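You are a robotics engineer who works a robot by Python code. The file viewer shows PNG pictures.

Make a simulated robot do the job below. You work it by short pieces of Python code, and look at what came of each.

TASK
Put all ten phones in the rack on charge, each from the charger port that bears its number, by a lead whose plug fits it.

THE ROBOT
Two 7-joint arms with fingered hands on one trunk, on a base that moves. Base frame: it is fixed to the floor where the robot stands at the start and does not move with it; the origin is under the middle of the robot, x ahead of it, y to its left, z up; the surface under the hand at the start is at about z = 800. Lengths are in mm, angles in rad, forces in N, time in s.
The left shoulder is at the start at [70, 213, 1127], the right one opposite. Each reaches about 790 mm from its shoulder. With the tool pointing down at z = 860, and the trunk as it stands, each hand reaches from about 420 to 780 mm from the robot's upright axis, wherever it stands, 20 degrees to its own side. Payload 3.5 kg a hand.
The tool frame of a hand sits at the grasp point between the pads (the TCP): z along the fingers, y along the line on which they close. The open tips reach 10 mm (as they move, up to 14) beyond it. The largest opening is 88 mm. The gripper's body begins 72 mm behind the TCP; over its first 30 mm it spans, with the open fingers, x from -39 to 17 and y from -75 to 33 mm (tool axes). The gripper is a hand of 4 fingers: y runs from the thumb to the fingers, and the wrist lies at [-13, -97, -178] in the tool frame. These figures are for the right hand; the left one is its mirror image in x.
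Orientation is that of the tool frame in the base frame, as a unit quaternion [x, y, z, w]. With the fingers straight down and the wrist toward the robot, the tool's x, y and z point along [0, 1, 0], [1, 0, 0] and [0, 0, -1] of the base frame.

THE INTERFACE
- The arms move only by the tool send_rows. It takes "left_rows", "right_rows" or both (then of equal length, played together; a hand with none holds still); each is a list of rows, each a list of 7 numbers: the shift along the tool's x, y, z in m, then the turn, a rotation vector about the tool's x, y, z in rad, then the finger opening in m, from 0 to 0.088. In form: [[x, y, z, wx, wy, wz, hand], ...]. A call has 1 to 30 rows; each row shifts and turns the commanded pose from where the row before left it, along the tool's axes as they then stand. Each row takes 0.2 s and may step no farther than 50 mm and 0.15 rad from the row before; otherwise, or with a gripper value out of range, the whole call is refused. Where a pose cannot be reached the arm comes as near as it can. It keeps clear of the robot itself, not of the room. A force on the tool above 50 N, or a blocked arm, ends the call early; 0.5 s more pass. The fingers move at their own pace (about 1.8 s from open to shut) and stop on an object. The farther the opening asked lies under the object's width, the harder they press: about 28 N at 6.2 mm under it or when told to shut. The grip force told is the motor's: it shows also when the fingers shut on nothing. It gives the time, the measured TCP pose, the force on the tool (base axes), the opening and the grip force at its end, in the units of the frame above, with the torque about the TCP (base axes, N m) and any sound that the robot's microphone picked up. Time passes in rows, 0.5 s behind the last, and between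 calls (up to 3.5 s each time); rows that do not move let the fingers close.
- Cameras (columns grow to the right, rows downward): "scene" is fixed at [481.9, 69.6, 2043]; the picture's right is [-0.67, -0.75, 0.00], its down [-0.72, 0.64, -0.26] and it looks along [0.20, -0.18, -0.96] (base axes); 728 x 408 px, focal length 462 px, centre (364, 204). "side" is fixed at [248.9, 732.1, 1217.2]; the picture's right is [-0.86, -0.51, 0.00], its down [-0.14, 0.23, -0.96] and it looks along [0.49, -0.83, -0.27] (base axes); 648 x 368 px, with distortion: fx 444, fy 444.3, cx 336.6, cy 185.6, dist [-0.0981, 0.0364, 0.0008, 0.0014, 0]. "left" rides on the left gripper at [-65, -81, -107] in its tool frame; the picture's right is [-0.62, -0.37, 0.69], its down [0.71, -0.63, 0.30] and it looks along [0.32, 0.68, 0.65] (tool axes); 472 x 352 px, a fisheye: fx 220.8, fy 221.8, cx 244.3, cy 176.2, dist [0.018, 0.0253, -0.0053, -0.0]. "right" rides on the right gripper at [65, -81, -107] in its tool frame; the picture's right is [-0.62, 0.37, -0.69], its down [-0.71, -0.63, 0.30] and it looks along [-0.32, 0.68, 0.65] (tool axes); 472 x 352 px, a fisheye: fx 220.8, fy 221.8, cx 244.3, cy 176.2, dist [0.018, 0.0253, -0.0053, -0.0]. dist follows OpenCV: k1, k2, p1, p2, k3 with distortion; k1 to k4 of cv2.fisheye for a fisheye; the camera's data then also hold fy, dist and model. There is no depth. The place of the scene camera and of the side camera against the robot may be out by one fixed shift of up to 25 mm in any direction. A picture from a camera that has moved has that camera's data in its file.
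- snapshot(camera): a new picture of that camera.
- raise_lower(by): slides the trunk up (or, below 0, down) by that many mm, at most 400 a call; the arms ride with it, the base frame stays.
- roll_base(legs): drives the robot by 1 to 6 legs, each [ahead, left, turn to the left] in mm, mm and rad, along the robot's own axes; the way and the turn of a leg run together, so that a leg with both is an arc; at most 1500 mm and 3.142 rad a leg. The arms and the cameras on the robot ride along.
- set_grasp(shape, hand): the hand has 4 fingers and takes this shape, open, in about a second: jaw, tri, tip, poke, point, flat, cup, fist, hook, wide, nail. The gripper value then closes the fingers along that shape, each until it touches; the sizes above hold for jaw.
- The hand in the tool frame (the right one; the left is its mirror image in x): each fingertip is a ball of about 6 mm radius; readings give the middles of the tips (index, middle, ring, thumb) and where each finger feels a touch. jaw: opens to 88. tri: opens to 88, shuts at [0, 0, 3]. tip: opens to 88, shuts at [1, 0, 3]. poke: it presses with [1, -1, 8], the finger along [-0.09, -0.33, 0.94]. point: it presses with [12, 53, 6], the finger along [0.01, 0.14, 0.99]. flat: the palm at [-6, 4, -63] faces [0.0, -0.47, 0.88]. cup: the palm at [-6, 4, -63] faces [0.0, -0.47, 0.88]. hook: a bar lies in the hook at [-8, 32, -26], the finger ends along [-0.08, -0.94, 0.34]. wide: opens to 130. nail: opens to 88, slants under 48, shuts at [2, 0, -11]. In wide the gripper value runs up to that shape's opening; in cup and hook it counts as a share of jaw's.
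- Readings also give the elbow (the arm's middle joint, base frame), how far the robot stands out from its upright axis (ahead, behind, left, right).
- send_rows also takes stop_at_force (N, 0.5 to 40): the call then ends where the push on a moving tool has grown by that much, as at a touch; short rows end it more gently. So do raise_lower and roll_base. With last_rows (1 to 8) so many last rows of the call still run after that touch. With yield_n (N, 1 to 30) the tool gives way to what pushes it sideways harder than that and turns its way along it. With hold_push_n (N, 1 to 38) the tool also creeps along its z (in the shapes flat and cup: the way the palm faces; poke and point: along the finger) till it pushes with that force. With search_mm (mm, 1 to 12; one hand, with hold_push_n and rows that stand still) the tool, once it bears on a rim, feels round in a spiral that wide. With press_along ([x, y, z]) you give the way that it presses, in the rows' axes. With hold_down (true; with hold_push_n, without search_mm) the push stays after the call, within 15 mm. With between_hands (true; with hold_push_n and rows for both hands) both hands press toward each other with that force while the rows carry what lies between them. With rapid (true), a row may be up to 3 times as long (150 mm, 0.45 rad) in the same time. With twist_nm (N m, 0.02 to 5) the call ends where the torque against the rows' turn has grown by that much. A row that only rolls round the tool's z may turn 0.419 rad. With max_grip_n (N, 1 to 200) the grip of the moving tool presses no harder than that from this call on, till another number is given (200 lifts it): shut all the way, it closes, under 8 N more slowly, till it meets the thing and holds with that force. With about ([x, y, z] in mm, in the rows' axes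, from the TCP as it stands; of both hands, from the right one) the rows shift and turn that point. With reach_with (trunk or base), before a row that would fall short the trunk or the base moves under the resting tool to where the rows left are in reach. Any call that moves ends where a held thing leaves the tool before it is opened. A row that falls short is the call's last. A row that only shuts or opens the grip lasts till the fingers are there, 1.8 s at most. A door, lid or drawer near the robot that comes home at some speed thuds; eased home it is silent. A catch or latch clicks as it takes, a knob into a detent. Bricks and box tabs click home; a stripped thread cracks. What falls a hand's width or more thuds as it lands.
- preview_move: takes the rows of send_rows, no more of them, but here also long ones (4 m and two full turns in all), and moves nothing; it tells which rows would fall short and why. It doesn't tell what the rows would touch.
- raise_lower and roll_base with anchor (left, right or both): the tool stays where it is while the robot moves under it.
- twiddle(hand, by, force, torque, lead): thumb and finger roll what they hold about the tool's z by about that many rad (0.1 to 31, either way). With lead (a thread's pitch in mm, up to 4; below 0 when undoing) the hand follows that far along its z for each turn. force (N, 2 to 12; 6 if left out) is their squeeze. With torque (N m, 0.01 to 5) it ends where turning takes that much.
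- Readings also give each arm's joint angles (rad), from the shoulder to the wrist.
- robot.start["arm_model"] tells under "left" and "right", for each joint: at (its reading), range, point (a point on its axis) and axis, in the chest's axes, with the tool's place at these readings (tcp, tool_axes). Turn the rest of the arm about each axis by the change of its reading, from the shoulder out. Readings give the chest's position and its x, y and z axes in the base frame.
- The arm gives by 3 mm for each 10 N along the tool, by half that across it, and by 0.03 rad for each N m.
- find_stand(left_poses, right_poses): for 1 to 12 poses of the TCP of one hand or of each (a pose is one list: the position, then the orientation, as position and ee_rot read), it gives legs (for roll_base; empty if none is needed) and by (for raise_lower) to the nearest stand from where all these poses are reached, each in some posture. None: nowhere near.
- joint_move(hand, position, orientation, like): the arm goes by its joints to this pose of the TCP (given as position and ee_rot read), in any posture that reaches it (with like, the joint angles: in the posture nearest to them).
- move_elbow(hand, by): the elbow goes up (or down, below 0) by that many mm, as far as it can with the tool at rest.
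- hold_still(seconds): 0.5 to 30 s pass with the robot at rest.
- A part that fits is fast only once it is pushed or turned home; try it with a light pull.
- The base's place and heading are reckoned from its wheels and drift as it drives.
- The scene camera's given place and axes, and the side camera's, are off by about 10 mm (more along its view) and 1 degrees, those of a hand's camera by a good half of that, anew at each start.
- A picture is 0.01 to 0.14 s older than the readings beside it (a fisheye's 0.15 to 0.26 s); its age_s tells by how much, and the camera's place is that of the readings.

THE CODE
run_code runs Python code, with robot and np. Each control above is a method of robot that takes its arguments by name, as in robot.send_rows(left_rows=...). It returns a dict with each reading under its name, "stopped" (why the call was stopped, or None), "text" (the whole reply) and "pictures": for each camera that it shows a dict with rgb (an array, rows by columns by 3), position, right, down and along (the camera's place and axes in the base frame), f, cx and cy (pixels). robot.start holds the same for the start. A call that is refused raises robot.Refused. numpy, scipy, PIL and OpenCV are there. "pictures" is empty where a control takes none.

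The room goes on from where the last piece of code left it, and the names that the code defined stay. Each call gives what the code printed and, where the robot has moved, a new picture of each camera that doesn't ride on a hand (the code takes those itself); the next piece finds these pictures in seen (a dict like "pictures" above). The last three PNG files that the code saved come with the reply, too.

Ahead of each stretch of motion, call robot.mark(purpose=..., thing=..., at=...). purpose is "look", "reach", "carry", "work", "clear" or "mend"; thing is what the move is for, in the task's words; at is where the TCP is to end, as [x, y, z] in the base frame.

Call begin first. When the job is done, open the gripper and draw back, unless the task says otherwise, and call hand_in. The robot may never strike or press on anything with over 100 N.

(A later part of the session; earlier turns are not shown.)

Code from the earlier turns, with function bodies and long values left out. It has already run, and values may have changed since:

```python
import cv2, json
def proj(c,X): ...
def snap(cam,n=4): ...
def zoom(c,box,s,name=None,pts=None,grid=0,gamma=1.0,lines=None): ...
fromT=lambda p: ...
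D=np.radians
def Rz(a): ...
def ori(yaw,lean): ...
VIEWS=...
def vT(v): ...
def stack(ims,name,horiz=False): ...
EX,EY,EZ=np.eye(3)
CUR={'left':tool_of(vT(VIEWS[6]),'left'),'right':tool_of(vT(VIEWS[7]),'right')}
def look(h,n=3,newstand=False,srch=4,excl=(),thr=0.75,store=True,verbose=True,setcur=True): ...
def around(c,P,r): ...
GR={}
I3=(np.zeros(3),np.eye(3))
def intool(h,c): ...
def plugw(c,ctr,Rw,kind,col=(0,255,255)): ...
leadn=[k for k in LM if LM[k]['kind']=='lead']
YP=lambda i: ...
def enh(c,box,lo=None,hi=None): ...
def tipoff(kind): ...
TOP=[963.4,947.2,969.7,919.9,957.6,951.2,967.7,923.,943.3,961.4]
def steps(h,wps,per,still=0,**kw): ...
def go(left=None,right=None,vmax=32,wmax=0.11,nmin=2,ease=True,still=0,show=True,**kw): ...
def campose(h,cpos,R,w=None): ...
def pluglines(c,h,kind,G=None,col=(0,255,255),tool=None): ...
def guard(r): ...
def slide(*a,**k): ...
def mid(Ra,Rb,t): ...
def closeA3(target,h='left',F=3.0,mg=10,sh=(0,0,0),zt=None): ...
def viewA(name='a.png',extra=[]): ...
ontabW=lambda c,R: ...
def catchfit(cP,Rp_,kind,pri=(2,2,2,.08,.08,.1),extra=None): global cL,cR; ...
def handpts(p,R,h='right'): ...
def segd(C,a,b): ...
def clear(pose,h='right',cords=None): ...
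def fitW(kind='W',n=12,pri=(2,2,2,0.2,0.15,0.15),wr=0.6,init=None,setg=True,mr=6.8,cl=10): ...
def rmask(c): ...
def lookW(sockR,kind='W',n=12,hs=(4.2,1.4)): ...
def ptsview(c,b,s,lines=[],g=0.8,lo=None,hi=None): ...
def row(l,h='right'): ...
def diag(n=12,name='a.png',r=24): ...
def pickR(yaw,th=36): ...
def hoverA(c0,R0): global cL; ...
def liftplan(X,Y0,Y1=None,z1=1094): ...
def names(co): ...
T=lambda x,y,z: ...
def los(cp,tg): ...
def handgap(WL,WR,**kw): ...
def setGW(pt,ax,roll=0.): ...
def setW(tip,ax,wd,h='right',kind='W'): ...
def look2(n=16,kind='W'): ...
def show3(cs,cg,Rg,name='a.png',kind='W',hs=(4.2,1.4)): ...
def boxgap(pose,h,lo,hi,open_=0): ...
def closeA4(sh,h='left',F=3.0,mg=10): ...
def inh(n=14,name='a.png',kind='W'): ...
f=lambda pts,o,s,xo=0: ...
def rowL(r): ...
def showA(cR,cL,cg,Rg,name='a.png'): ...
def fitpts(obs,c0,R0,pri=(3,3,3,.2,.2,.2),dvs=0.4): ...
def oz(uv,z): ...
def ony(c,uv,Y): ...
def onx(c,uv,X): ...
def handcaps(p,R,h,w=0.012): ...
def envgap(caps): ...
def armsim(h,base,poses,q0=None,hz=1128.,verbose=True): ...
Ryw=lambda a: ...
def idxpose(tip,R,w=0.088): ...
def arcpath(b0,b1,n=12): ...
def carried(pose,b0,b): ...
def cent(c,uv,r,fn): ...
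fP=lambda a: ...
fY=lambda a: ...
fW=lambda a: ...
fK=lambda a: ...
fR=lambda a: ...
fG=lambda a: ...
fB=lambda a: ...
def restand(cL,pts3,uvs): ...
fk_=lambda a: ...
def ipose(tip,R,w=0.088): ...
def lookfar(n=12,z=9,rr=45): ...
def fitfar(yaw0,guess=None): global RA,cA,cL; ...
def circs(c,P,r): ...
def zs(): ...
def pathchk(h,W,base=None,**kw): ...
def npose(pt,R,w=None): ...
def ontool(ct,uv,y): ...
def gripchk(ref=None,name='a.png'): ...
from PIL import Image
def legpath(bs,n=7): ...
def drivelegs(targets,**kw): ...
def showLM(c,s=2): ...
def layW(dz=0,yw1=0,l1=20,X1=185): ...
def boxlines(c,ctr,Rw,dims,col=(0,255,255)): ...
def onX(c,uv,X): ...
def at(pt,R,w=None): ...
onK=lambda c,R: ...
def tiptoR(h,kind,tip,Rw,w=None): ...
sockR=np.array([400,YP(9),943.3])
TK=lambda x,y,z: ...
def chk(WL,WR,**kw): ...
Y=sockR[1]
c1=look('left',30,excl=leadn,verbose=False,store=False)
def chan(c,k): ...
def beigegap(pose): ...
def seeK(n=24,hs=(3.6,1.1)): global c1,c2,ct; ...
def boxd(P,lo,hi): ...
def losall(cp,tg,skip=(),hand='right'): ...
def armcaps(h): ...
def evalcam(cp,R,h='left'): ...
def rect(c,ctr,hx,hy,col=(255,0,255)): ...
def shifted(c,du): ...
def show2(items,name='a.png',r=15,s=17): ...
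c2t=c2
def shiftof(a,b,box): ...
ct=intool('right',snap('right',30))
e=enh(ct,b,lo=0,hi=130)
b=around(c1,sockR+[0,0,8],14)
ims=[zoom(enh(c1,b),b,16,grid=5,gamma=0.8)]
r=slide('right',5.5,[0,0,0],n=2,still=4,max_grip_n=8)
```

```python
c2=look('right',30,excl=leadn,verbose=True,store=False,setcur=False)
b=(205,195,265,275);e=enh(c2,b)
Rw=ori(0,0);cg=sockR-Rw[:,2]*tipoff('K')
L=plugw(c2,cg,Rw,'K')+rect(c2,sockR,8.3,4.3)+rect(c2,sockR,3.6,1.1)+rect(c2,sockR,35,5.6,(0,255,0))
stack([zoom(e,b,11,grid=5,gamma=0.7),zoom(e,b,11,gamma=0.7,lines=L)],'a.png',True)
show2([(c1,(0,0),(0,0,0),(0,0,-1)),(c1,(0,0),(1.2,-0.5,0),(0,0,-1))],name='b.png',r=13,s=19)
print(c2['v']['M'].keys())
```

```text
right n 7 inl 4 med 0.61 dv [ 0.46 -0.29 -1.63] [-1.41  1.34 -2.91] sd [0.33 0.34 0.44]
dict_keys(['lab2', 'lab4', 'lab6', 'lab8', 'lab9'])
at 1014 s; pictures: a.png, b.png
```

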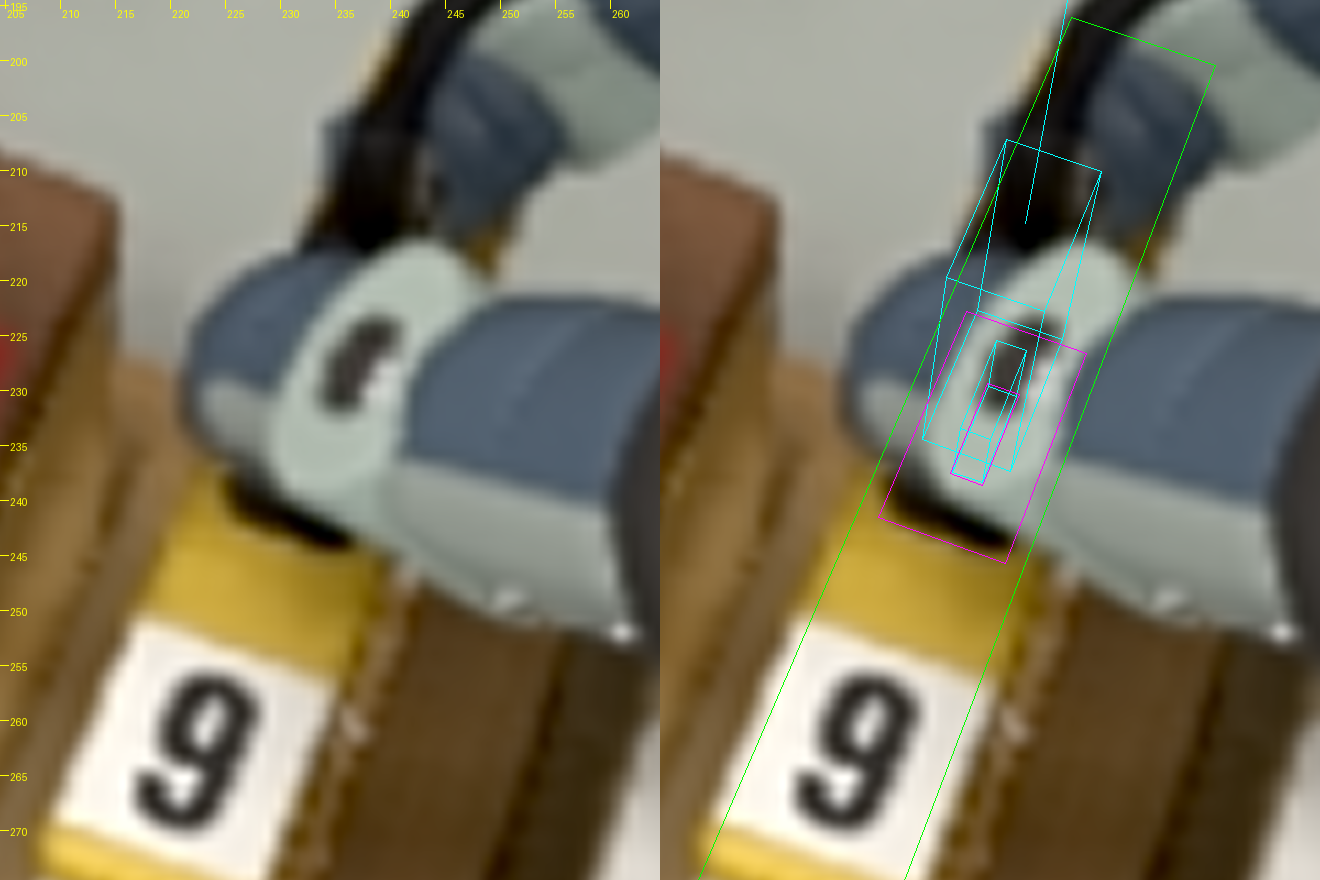

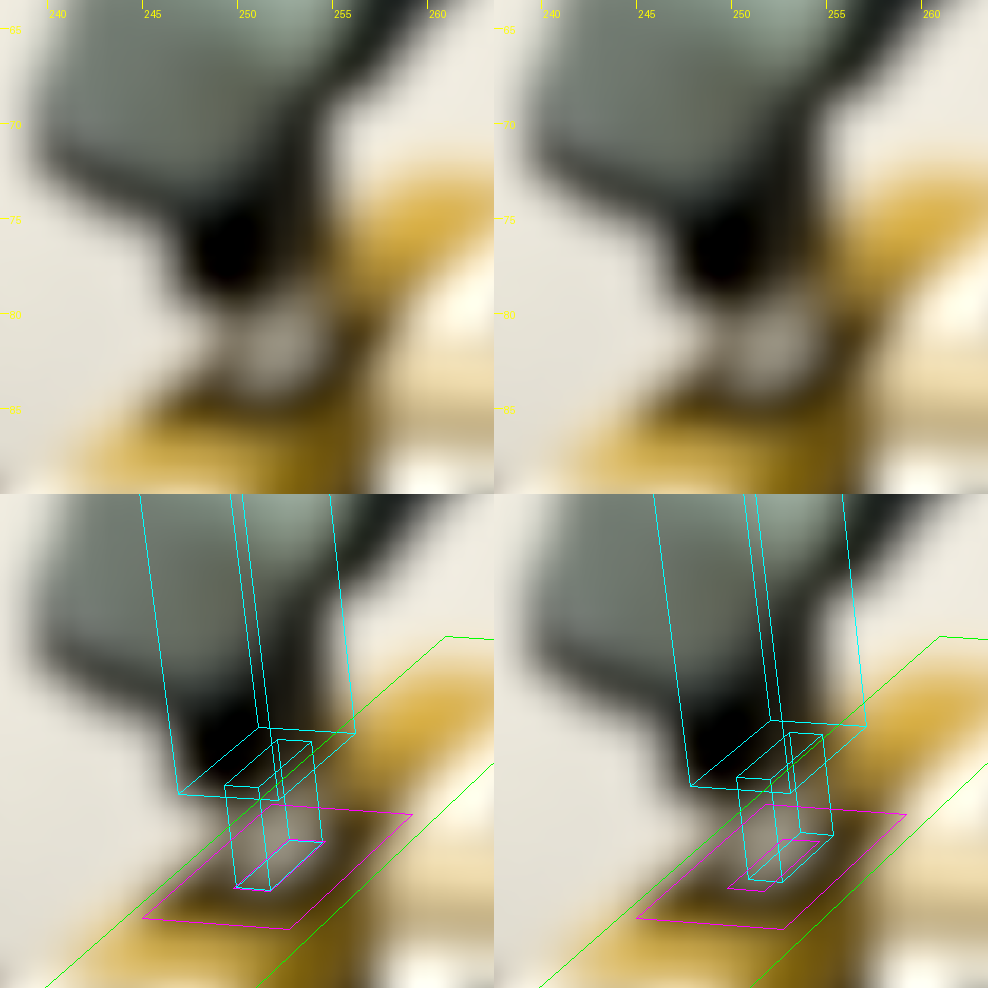

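```python
r=slide('right',9,[-0.4,0.2,0],n=2,still=5,max_grip_n=11)
seeK();print(beigegap(CUR['right']))
```

```text
t 1015.6 stopped: None []
  right T [ 403.5 -320.   962.9] F [ 1.4 -0.   8.3] w 6.5 g 11.7 q [ 1.82  0.23  1.06  1.09  0.4  -0.09 -0.15]  [[1.2, 4.4, 2.9], -, -, [2.5, -6.6, 1.5]]
moved [ 1.39 -0.06 -1.3 ] meanF [ 1.41 -0.02  8.29]
tip-sock [ 1.1   0.85 -2.94] [ 0.  0. -1.] nlm 6 4  1015.6 z  962.9 xy[ 947.9 -161.8] F[ 1.4 -0.   8.3] g 11.7 w  6.5 I[1.3, 8.1, 2.7] T[2.1, -9.1, 2.3] tc[1.2, 4.4, 2.9][2.5, -6.6, 1.5]
(np.float64(0.9), 10)
at 1016 s; pictures: scene, side, a.png, b.png
```

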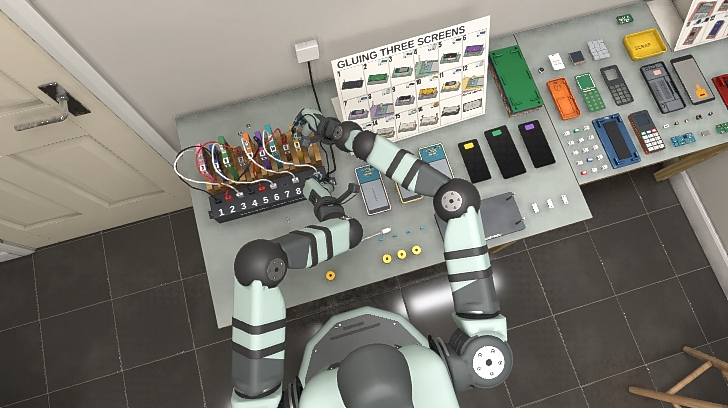

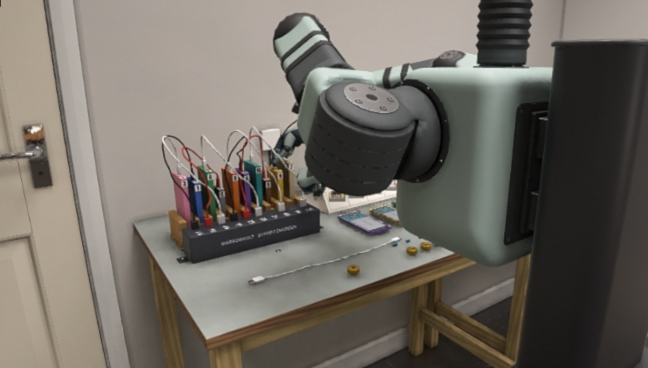

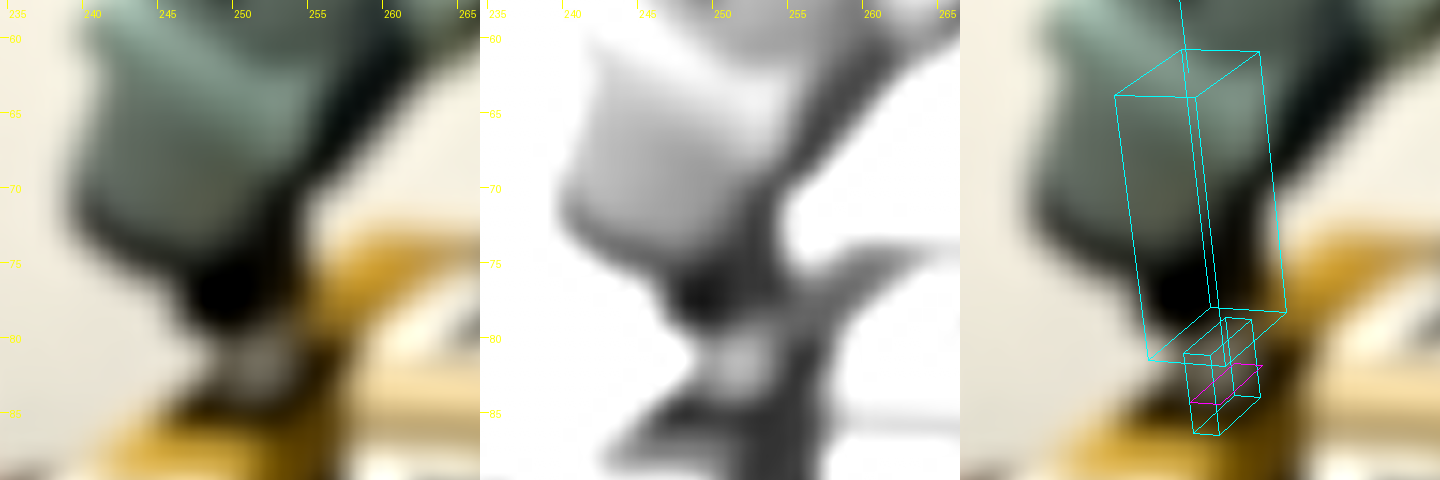

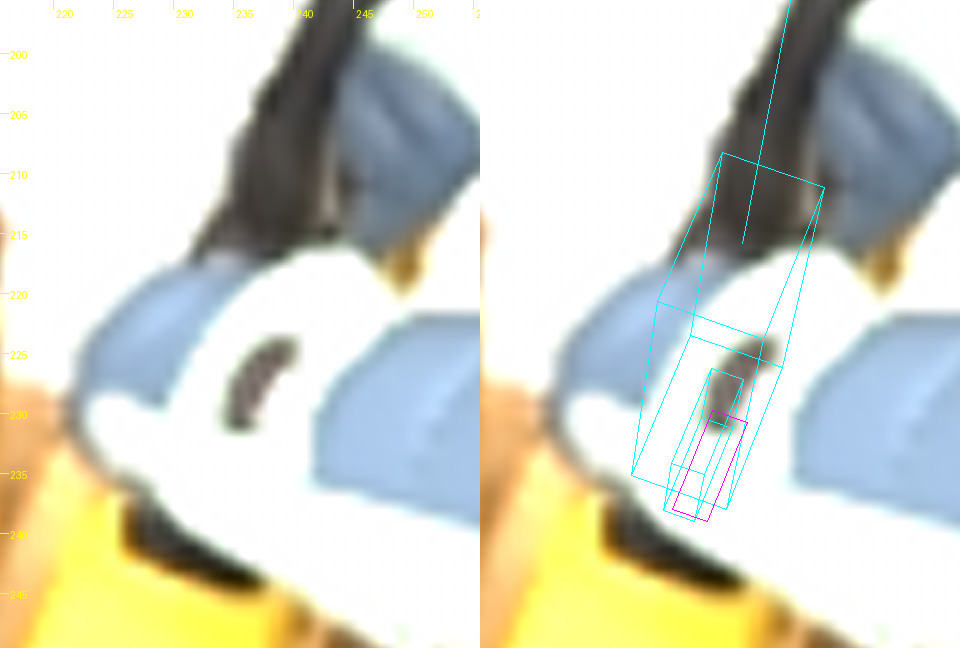

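```python
r=slide('right',1.2,[0.2,0,1.0],n=2,still=5,max_grip_n=9)
seeK();print(beigegap(CUR['right']))
```

```text
t 1017.2 stopped: None []
  right T [ 401.2 -320.2  965.8] F [-0.3  0.   2.8] w 6.6 g 8.5 q [ 1.83  0.23  1.06  1.09  0.42 -0.1  -0.15]  [[1.2, 4.0, 2.6], -, -, [-0.9, -7.8, 1.6]]
moved [-2.28 -0.18  2.9 ] meanF [-0.33  0.02  2.8 ]
tip-sock [-0.44  0.26 -0.82] [-0.  0. -1.] nlm 7 6  1017.2 z  965.8 xy[ 945.8 -160.9] F[-0.3  0.   2.8] g  8.5 w  6.6 I[1.3, 8.1, 2.7] T[-1.1, -7.8, 2.2] tc[1.2, 4.0, 2.6][-0.9, -7.8, 1.6]
(np.float64(3.1), 10)
at 1017 s; pictures: scene, side, a.png, b.png
```

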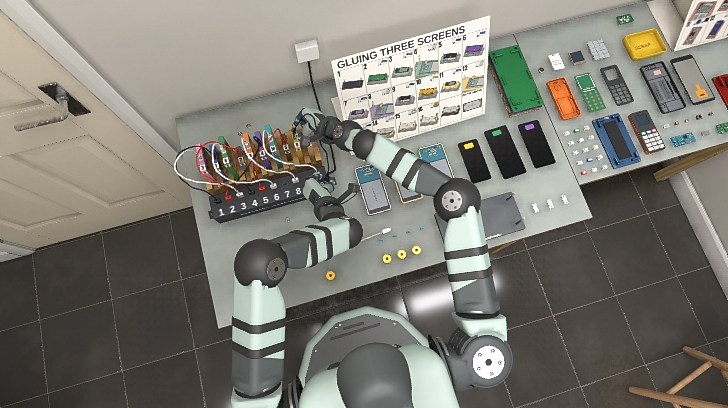

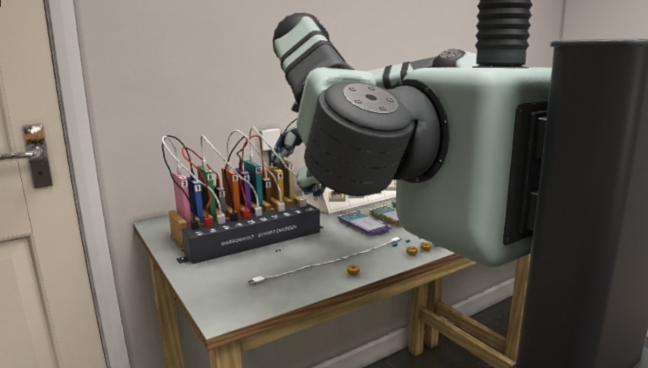

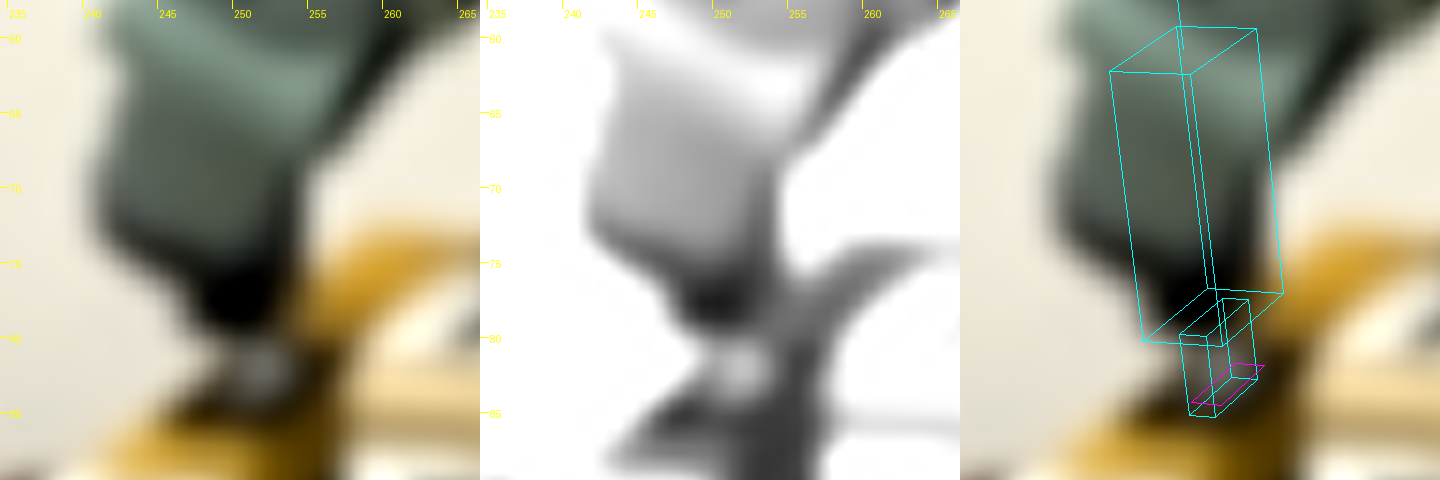

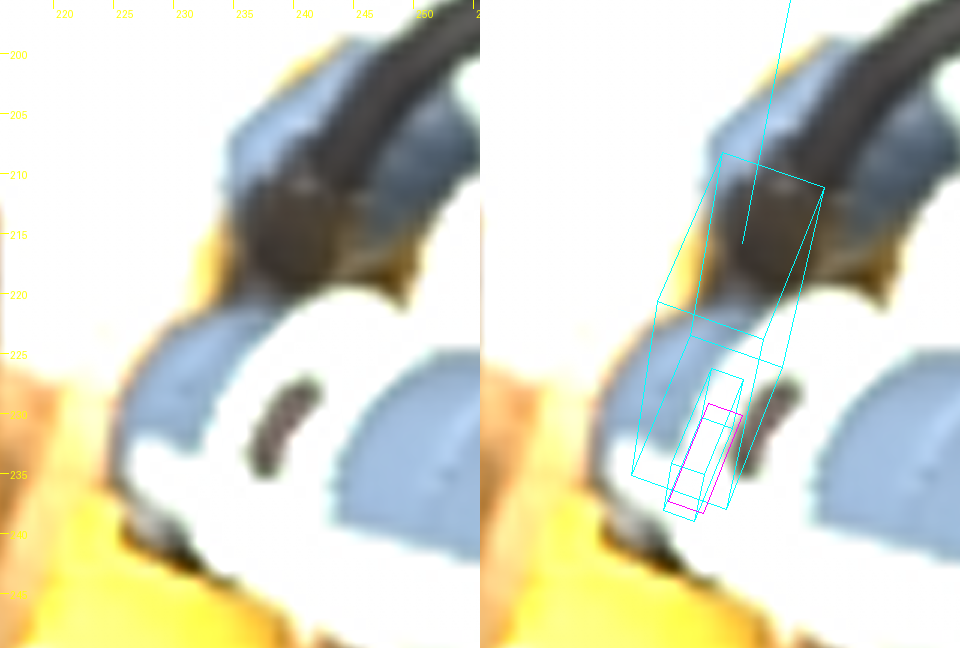

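```python
Rn=Rz(D(3))@CUR['right'][1]
r=slide('right',7.5,[0.7,0.7,0],n=5,still=4,Rn=Rn,max_grip_n=10)
seeK();print(beigegap(CUR['right']))
```

```text
t 1019.2 stopped: None []
  right T [ 403.1 -320.5  963.2] F [ 1.3 -0.6  6.6] w 6.3 g 10.4 q [ 1.81  0.22  1.04  1.05  0.38 -0.16 -0.19]  [[0.6, 3.7, 2.9], -, -, [0.9, -6.6, 1.9]]
moved [ 1.93 -0.23 -2.6 ] meanF [ 1.25 -0.59  6.57]
tip-sock [ 1.79  0.93 -3.11] [ 0.  0. -1.] nlm 6 3  1019.2 z  963.2 xy[ 947.4 -162. ] F[ 1.3 -0.6  6.6] g 10.4 w  6.3 I[1.3, 8.1, 2.7] T[2.3, -8.2, 2.1] tc[0.6, 3.7, 2.9][0.9, -6.6, 1.9]
(np.float64(0.6), 10)
at 1019 s; pictures: scene, side, a.png, b.png
```

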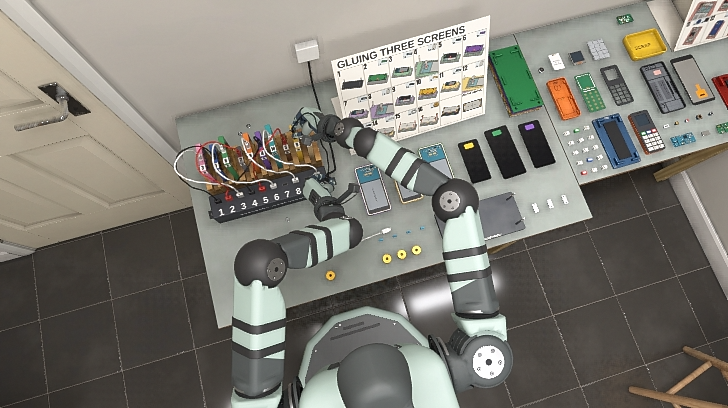

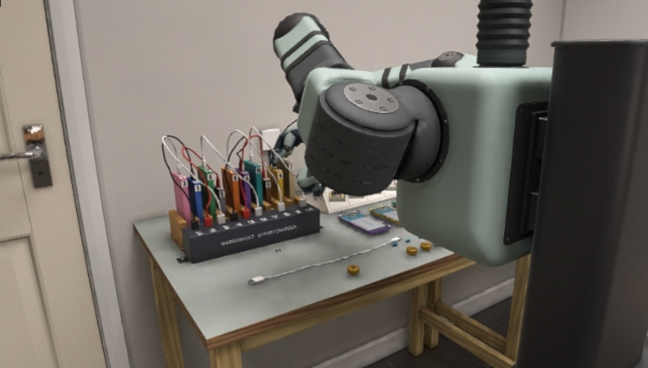

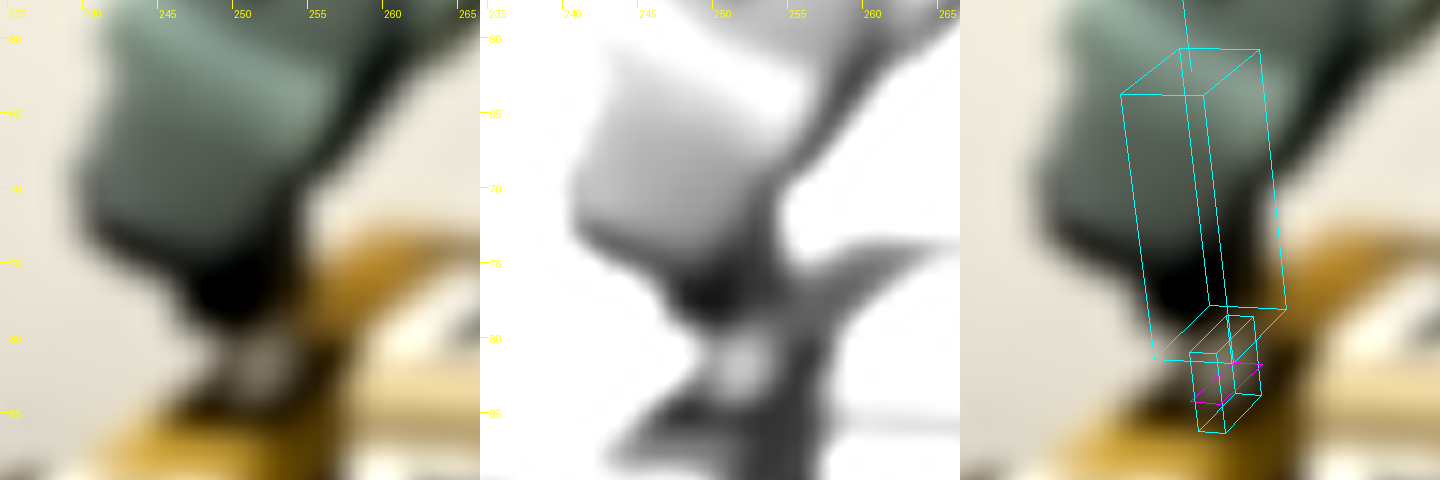

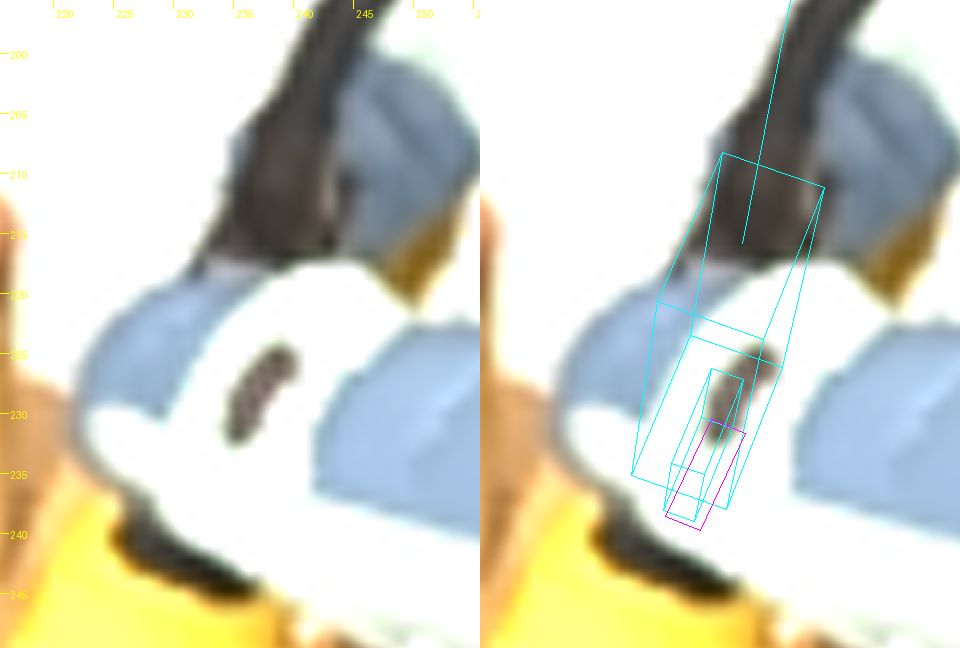

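```python
def rectify(c,ctr,hx=14,hy=8,s=16):
    xs=np.arange(-hx,hx,1/s);ys=np.arange(-hy,hy,1/s);XX,YY=np.meshgrid(xs,ys,indexing='ij');P=np.c_[-XX.ravel()+ctr[0],-YY.ravel()+ctr[1],np.full(XX.size,ctr[2])]
    uv=proj(c,P).astype(np.float32);return cv2.remap(np.asarray(c['rgb'],np.float32),uv[:,0].reshape(XX.shape),uv[:,1].reshape(XX.shape),cv2.INTER_CUBIC)
def bestviews(P_,n=6,tmax=1e9):
    out=[]
    for i,v in enumerate(VIEWS):
        c=vT(v);d=c['position']-P_;L=np.linalg.norm(d);uv=proj(c,P_)[0]
        if 10<uv[0]<462 and 8<uv[1]<344 and d[2]>0 and (P_-c['position'])@c['along']>0 and v['st']['t']<tmax: out.append((L/np.sqrt(d[2]/L),i,int(L),round(d[2]/L,2),v['st']['t'],v['cam']))
    return sorted(out)[:n]
rows_=[]
for j,tm in((9,1e9),(6,485),(2,300)):
    P_=np.array([400,YP(j),TOP[j-1]]);bv=bestviews(P_,7,tm);print(j,[x[1:] for x in bv])
    rows_.append(np.concatenate([rectify(vT(VIEWS[x[1]]),P_) for x in bv],1))
Image.fromarray(np.clip(255*(np.clip(np.concatenate(rows_,0),0,255)/255)**0.6,0,255).astype(np.uint8)).save('a.png')
```

```text
Traceback (most recent call last):
  File "code631", line 12, in <module>
    P_=np.array([400,YP(j),TOP[j-1]]);bv=bestviews(P_,7,tm);print(j,[x[1:] for x in bv])
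                                         ~~~~~~~~~^^^^^^^^^
  File "code631", line 8, in bestviews
    if 10<uv[0]<462 and 8<uv[1]<344 and d[2]>0 and (P_-c['position'])@c['along']>0 and v['st']['t']<tmax: out.append((L/np.sqrt(d[2]/L),i,int(L),round(d[2]/L,2),v['st']['t'],v['cam']))
                                                                                       ~^^^^^^
KeyError: 'st'
at 1019 s; pictures: none, as the robot has not moved
```

```python
def bestviews(P_,n=6,tmax=1e9):
    out=[]
    for i,v in enumerate(VIEWS):
        c=vT(v);d=c['position']-P_;L=np.linalg.norm(d);uv=proj(c,P_)[0];t=v.get('st',{}).get('t',0)
        if 10<uv[0]<462 and 8<uv[1]<344 and d[2]>0 and (P_-c['position'])@c['along']>0 and t<tmax: out.append((L/np.sqrt(d[2]/L),i,int(L),round(float(d[2]/L),2),t,v['cam']))
    return sorted(out)[:n]
rows_=[]
for j,tm in((9,1e9),(6,485),(2,300)):
    P_=np.array([400,YP(j),TOP[j-1]]);bv=bestviews(P_,7,tm);print(j,[x[1:] for x in bv])
    rows_.append(np.concatenate([rectify(vT(VIEWS[x[1]]),P_) for x in bv],1))
Image.fromarray(np.clip(255*(np.clip(np.concatenate(rows_,0),0,255)/255)**0.6,0,255).astype(np.uint8)).save('a.png')
```

```text
9 [(20, 220, 0.59, 51.0, 'right'), (29, 273, 0.76, 146.2, 'right'), (59, 213, 0.45, 836.5, 'left'), (17, 232, 0.45, 48.9, 'right'), (40, 289, 0.61, 278.3, 'right'), (22, 310, 0.67, 87.0, 'right'), (55, 247, 0.41, 772.6, 'left')]
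6 [(28, 202, 0.75, 111.2, 'right'), (26, 203, 0.76, 90.9, 'right'), (24, 208, 0.77, 89.1, 'right'), (29, 247, 0.8, 146.2, 'right'), (22, 253, 0.8, 87.0, 'right'), (40, 240, 0.7, 278.3, 'right'), (18, 240, 0.62, 48.9, 'left')]
2 [(28, 172, 0.9, 111.2, 'right'), (26, 174, 0.91, 90.9, 'right'), (24, 181, 0.91, 89.1, 'right'), (22, 228, 0.9, 87.0, 'right'), (40, 229, 0.75, 278.3, 'right'), (35, 200, 0.41, 176.9, 'left'), (29, 273, 0.74, 146.2, 'right')]
at 1019 s; pictures: a.png
```

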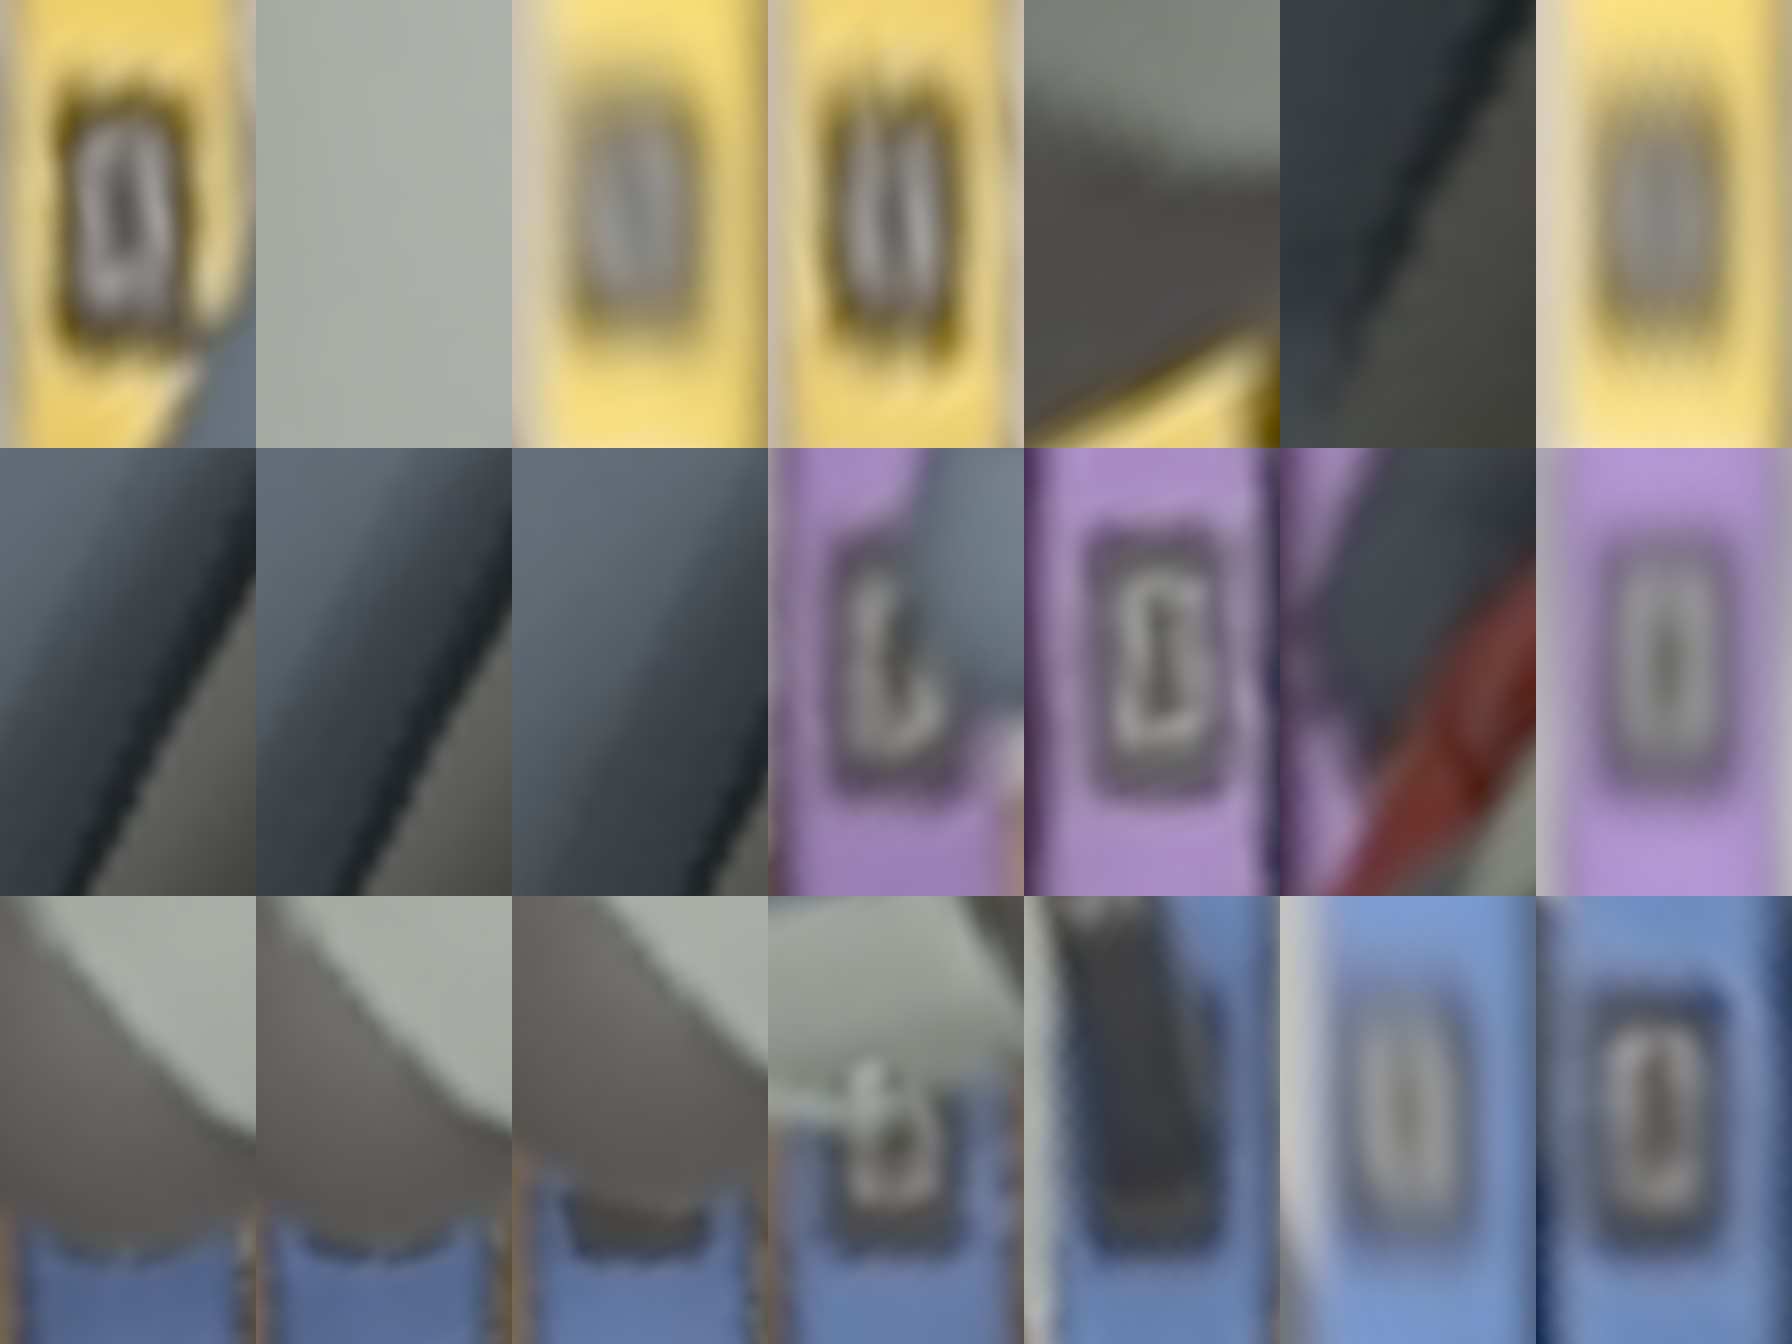

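```python
p,R=CUR['right']
r=steps('right',[(p+[-1.0,-0.5,5.0],R)],[3],still=1,max_grip_n=9)
guard(r);seeK();c1d=c1;c2d=c2
for cp,yw,l in[((190,Y+60,1062),45,-38),((200,Y+85,1030),45,-38),((200,Y+92,1040),45,-38),((205,Y+96,1042),42,-38)]:
    print(cp,yw,l,evalcam(cp,ori(D(yw),D(l))))
```

```text
t 1020.2 stopped None [] cmd [-1.  -0.5  5. ] read [-0.91 -1.27  1.1 ] F [-0.89 -0.24  2.7 ] g 8.9 right_touch: [[1.1, 4.2, 2.9], -, -, [-0.2, -6.9, 1.8]]
tip-sock [-0.02  0.18 -0.62] [-0.  0. -1.] nlm 7 4  1020.2 z  964.3 xy[ 946.  -162.7] F[-0.9 -0.2  2.7] g  8.9 w  6.2 I[1.3, 8.1, 2.7] T[-0.8, -8.1, 1.5] tc[1.1, 4.2, 2.9][-0.2, -6.9, 1.8]
(190, np.float64(-259.96999999999997), 1062) 45 -38 {'pinch': array([ 261., -213.,  935.]), 'tip': array([ 258., -210.,  913.]), 'gap': 112, 'uv': array([398., 117.]), 'cords': {}, 'err': np.float64(0.0), 'mg': np.float64(0.46), 'los': [2.1, 0.5]}
(200, np.float64(-234.96999999999997), 1030) 45 -38 {'pinch': array([ 271., -188.,  903.]), 'tip': array([ 268., -185.,  881.]), 'gap': 129, 'uv': array([432.,  99.]), 'cords': {}, 'err': np.float64(0.0), 'mg': np.float64(0.5), 'los': [7.5, 2.3]}
(200, np.float64(-227.96999999999997), 1040) 45 -38 {'pinch': array([ 271., -181.,  913.]), 'tip': array([ 268., -178.,  891.]), 'gap': 131, 'uv': array([436., 110.]), 'cords': {}, 'err': np.float64(0.0), 'mg': np.float64(0.49), 'los': [7.1, 2.1]}
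(205, np.float64(-223.96999999999997), 1042) 42 -38 {'pinch': array([ 279., -181.,  915.]), 'tip': array([ 276., -177.,  893.]), 'gap': 129, 'uv': array([429., 110.]), 'cords': {4: (9, 4, [304, -165, 935])}, 'err': np.float64(0.0), 'mg': np.float64(0.52), 'los': [7.0, 2.1]}
at 1020 s; pictures: scene, side, a.png, b.png
```

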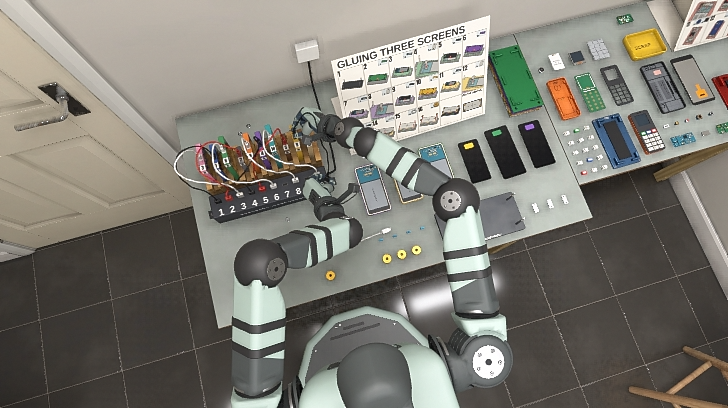

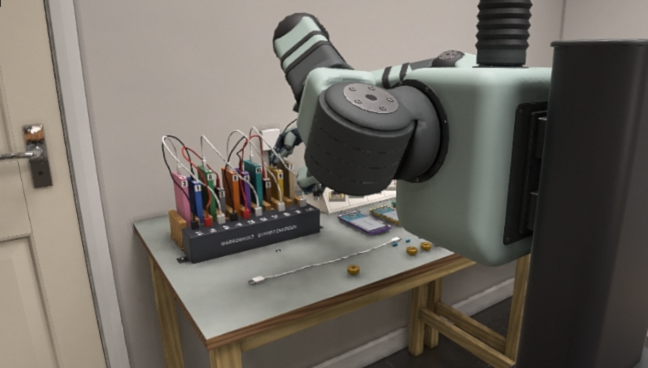

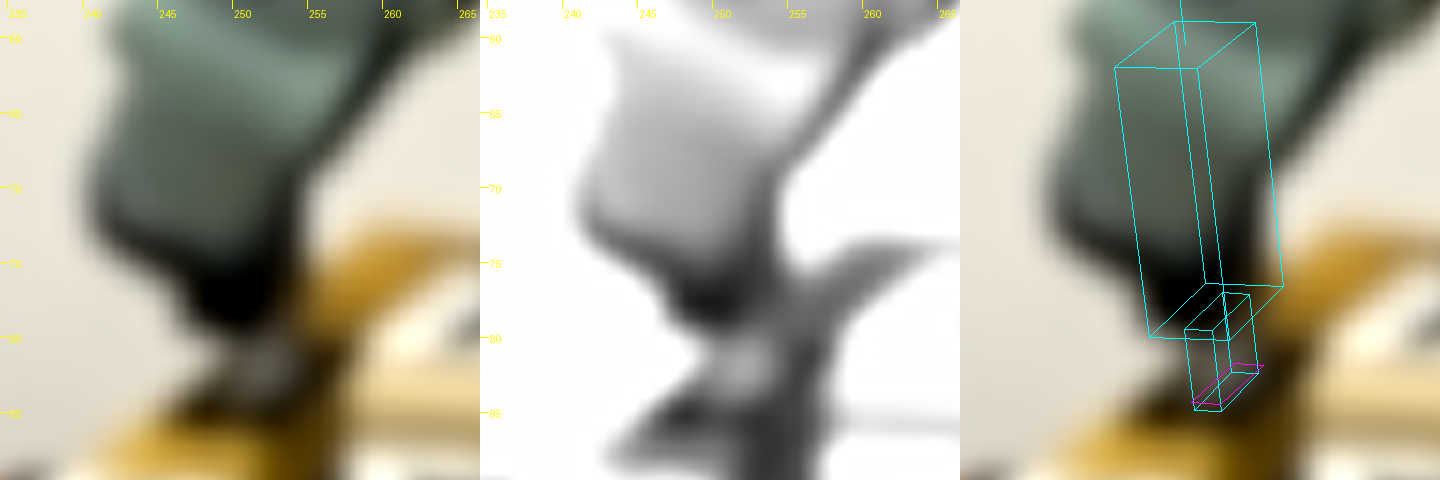

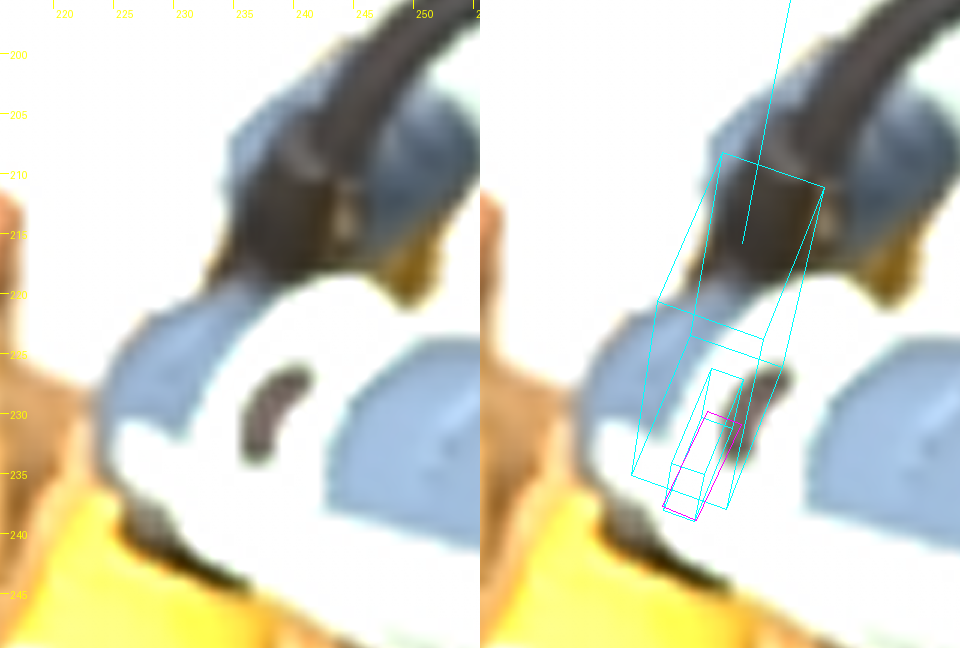

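```python
p,R=CUR['right']
r=steps('right',[(p+[0,0,2.8],R)],[2],still=1)
guard(r);seeK();c1d=c1;c2d=c2
```

```text
t 1021.1 stopped None [] cmd [0.  0.  2.8] read [-0.15  0.94  1.1 ] F [-0.36  0.04  0.3 ] g 8.9 right_touch: [[0.7, 3.0, 3.3], -, -, [-0.7, -6.7, 1.7]]
tip-sock [-0.29  0.46  0.28] [-0. -0. -1.] nlm 6 4  1021.1 z  965.4 xy[ 946.3 -161.8] F[-0.4  0.   0.3] g  8.9 w  6.2 I[1.6, 6.8, 2.8] T[-2.3, -8.1, 2.4] tc[0.7, 3.0, 3.3][-0.7, -6.7, 1.7]
at 1021 s; pictures: scene, side, a.png, b.png
```

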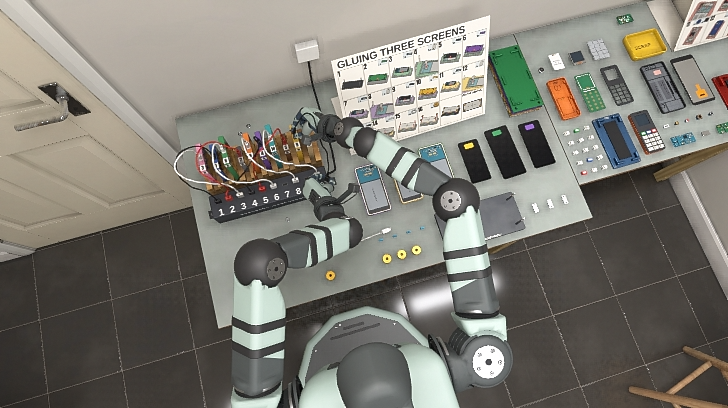

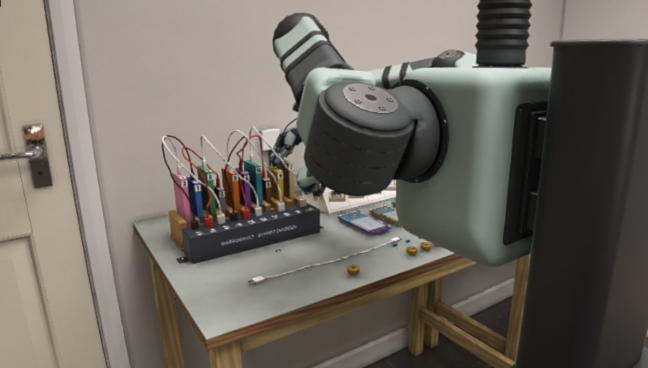

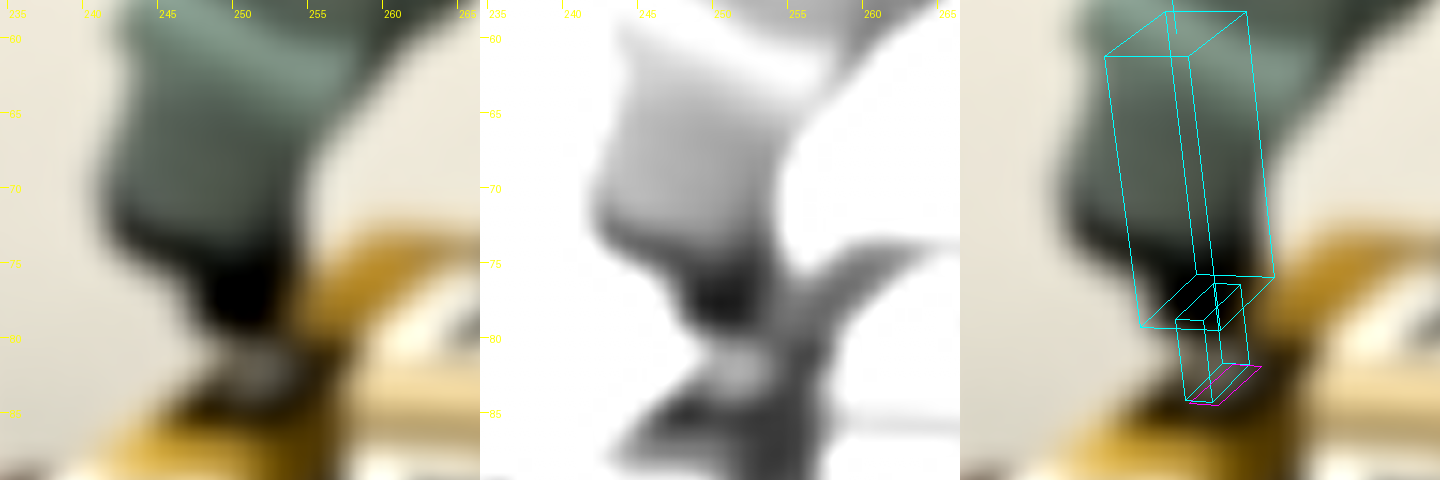

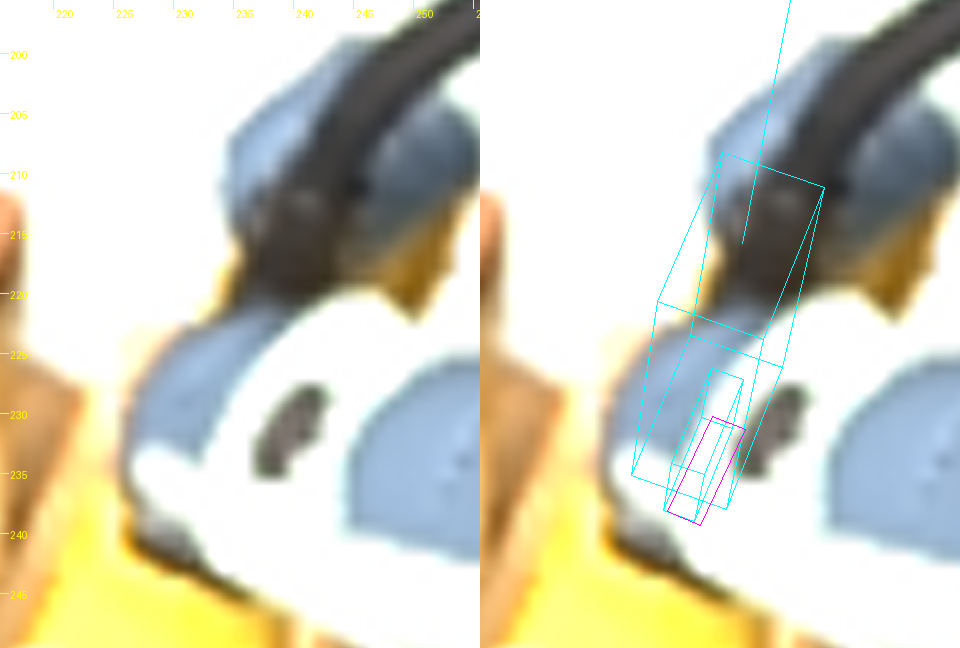

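```python
cp=(192,Y+92,1036);Rv=ori(D(32),D(-38));print(evalcam(cp,Rv))
F3=campose('left',cp,Rv);Wm=campose('left',(186,Y-5,1046),mid(CUR['left'][1],Rv,0.5))
chk([Wm,F3],None)
robot.mark(purpose='look',thing='small plug over the socket of phone 9',at=fromT(F3[0]).tolist())
guard(go(left=[Wm,F3]))
seeK();c1l=c1
zoom(c1,(0,0,472,352),3,name='c.png')
```

```text
{'pinch': array([ 272., -198.,  909.]), 'tip': array([ 270., -194.,  887.]), 'gap': 137, 'uv': array([386.,  86.]), 'cords': {4: (12, 5, [304, -163, 949])}, 'err': np.float64(0.0), 'mg': np.float64(0.51), 'los': [8.1, 2.9]}
0 L [ 279. -371.  905.] R [ 401. -319.  961.] d 143 gap 69 {} {}
1 L [ 276. -361.  908.] R [ 401. -319.  961.] d 141 gap 74 {} {}
2 L [ 270. -339.  914.] R [ 401. -319.  961.] d 140 gap 86 {} {}
3 L [ 265. -313.  919.] R [ 401. -319.  961.] d 142 gap 95 {} {}
4 L [ 263. -286.  920.] R [ 401. -319.  961.] d 147 gap 97 {} {}
5 L [ 264. -259.  919.] R [ 401. -319.  961.] d 155 gap 105 {} {}
6 L [ 266. -231.  916.] R [ 401. -319.  961.] d 167 gap 117 {} {}
7 L [ 270. -209.  912.] R [ 401. -319.  961.] d 178 gap 130 {} {}
8 L [ 272. -198.  909.] R [ 401. -319.  961.] d 184 gap 137 {4: (12, 5, [304, -163, 949])} {}
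t 1023.7 stopped: None []
  left T [ 272.5 -194.8  912.8] F [-0.3 -0.1  0.1] w 7.8 g 6.4 q [2.22 0.48 0.5  2.05 0.36 0.62 0.49]  [[-1.1, 7.0, 3.6], -, -, [0.0, -9.4, 2.5]]
tip-sock [-0.21  1.44  0.25] [-0. -0. -1.] nlm 14 4  1023.7 z  965.4 xy[ 946.9 -161.7] F[-0.3  0.3 -0.4] g  8.6 w  4.5 I[1.6, 6.8, 2.8] T[-1.5, -8.3, 2.7] tc[2.1, 4.1, 2.1][0.2, -7.2, 2.0]
at 1024 s; pictures: scene, side, a.png, b.png, c.png
```

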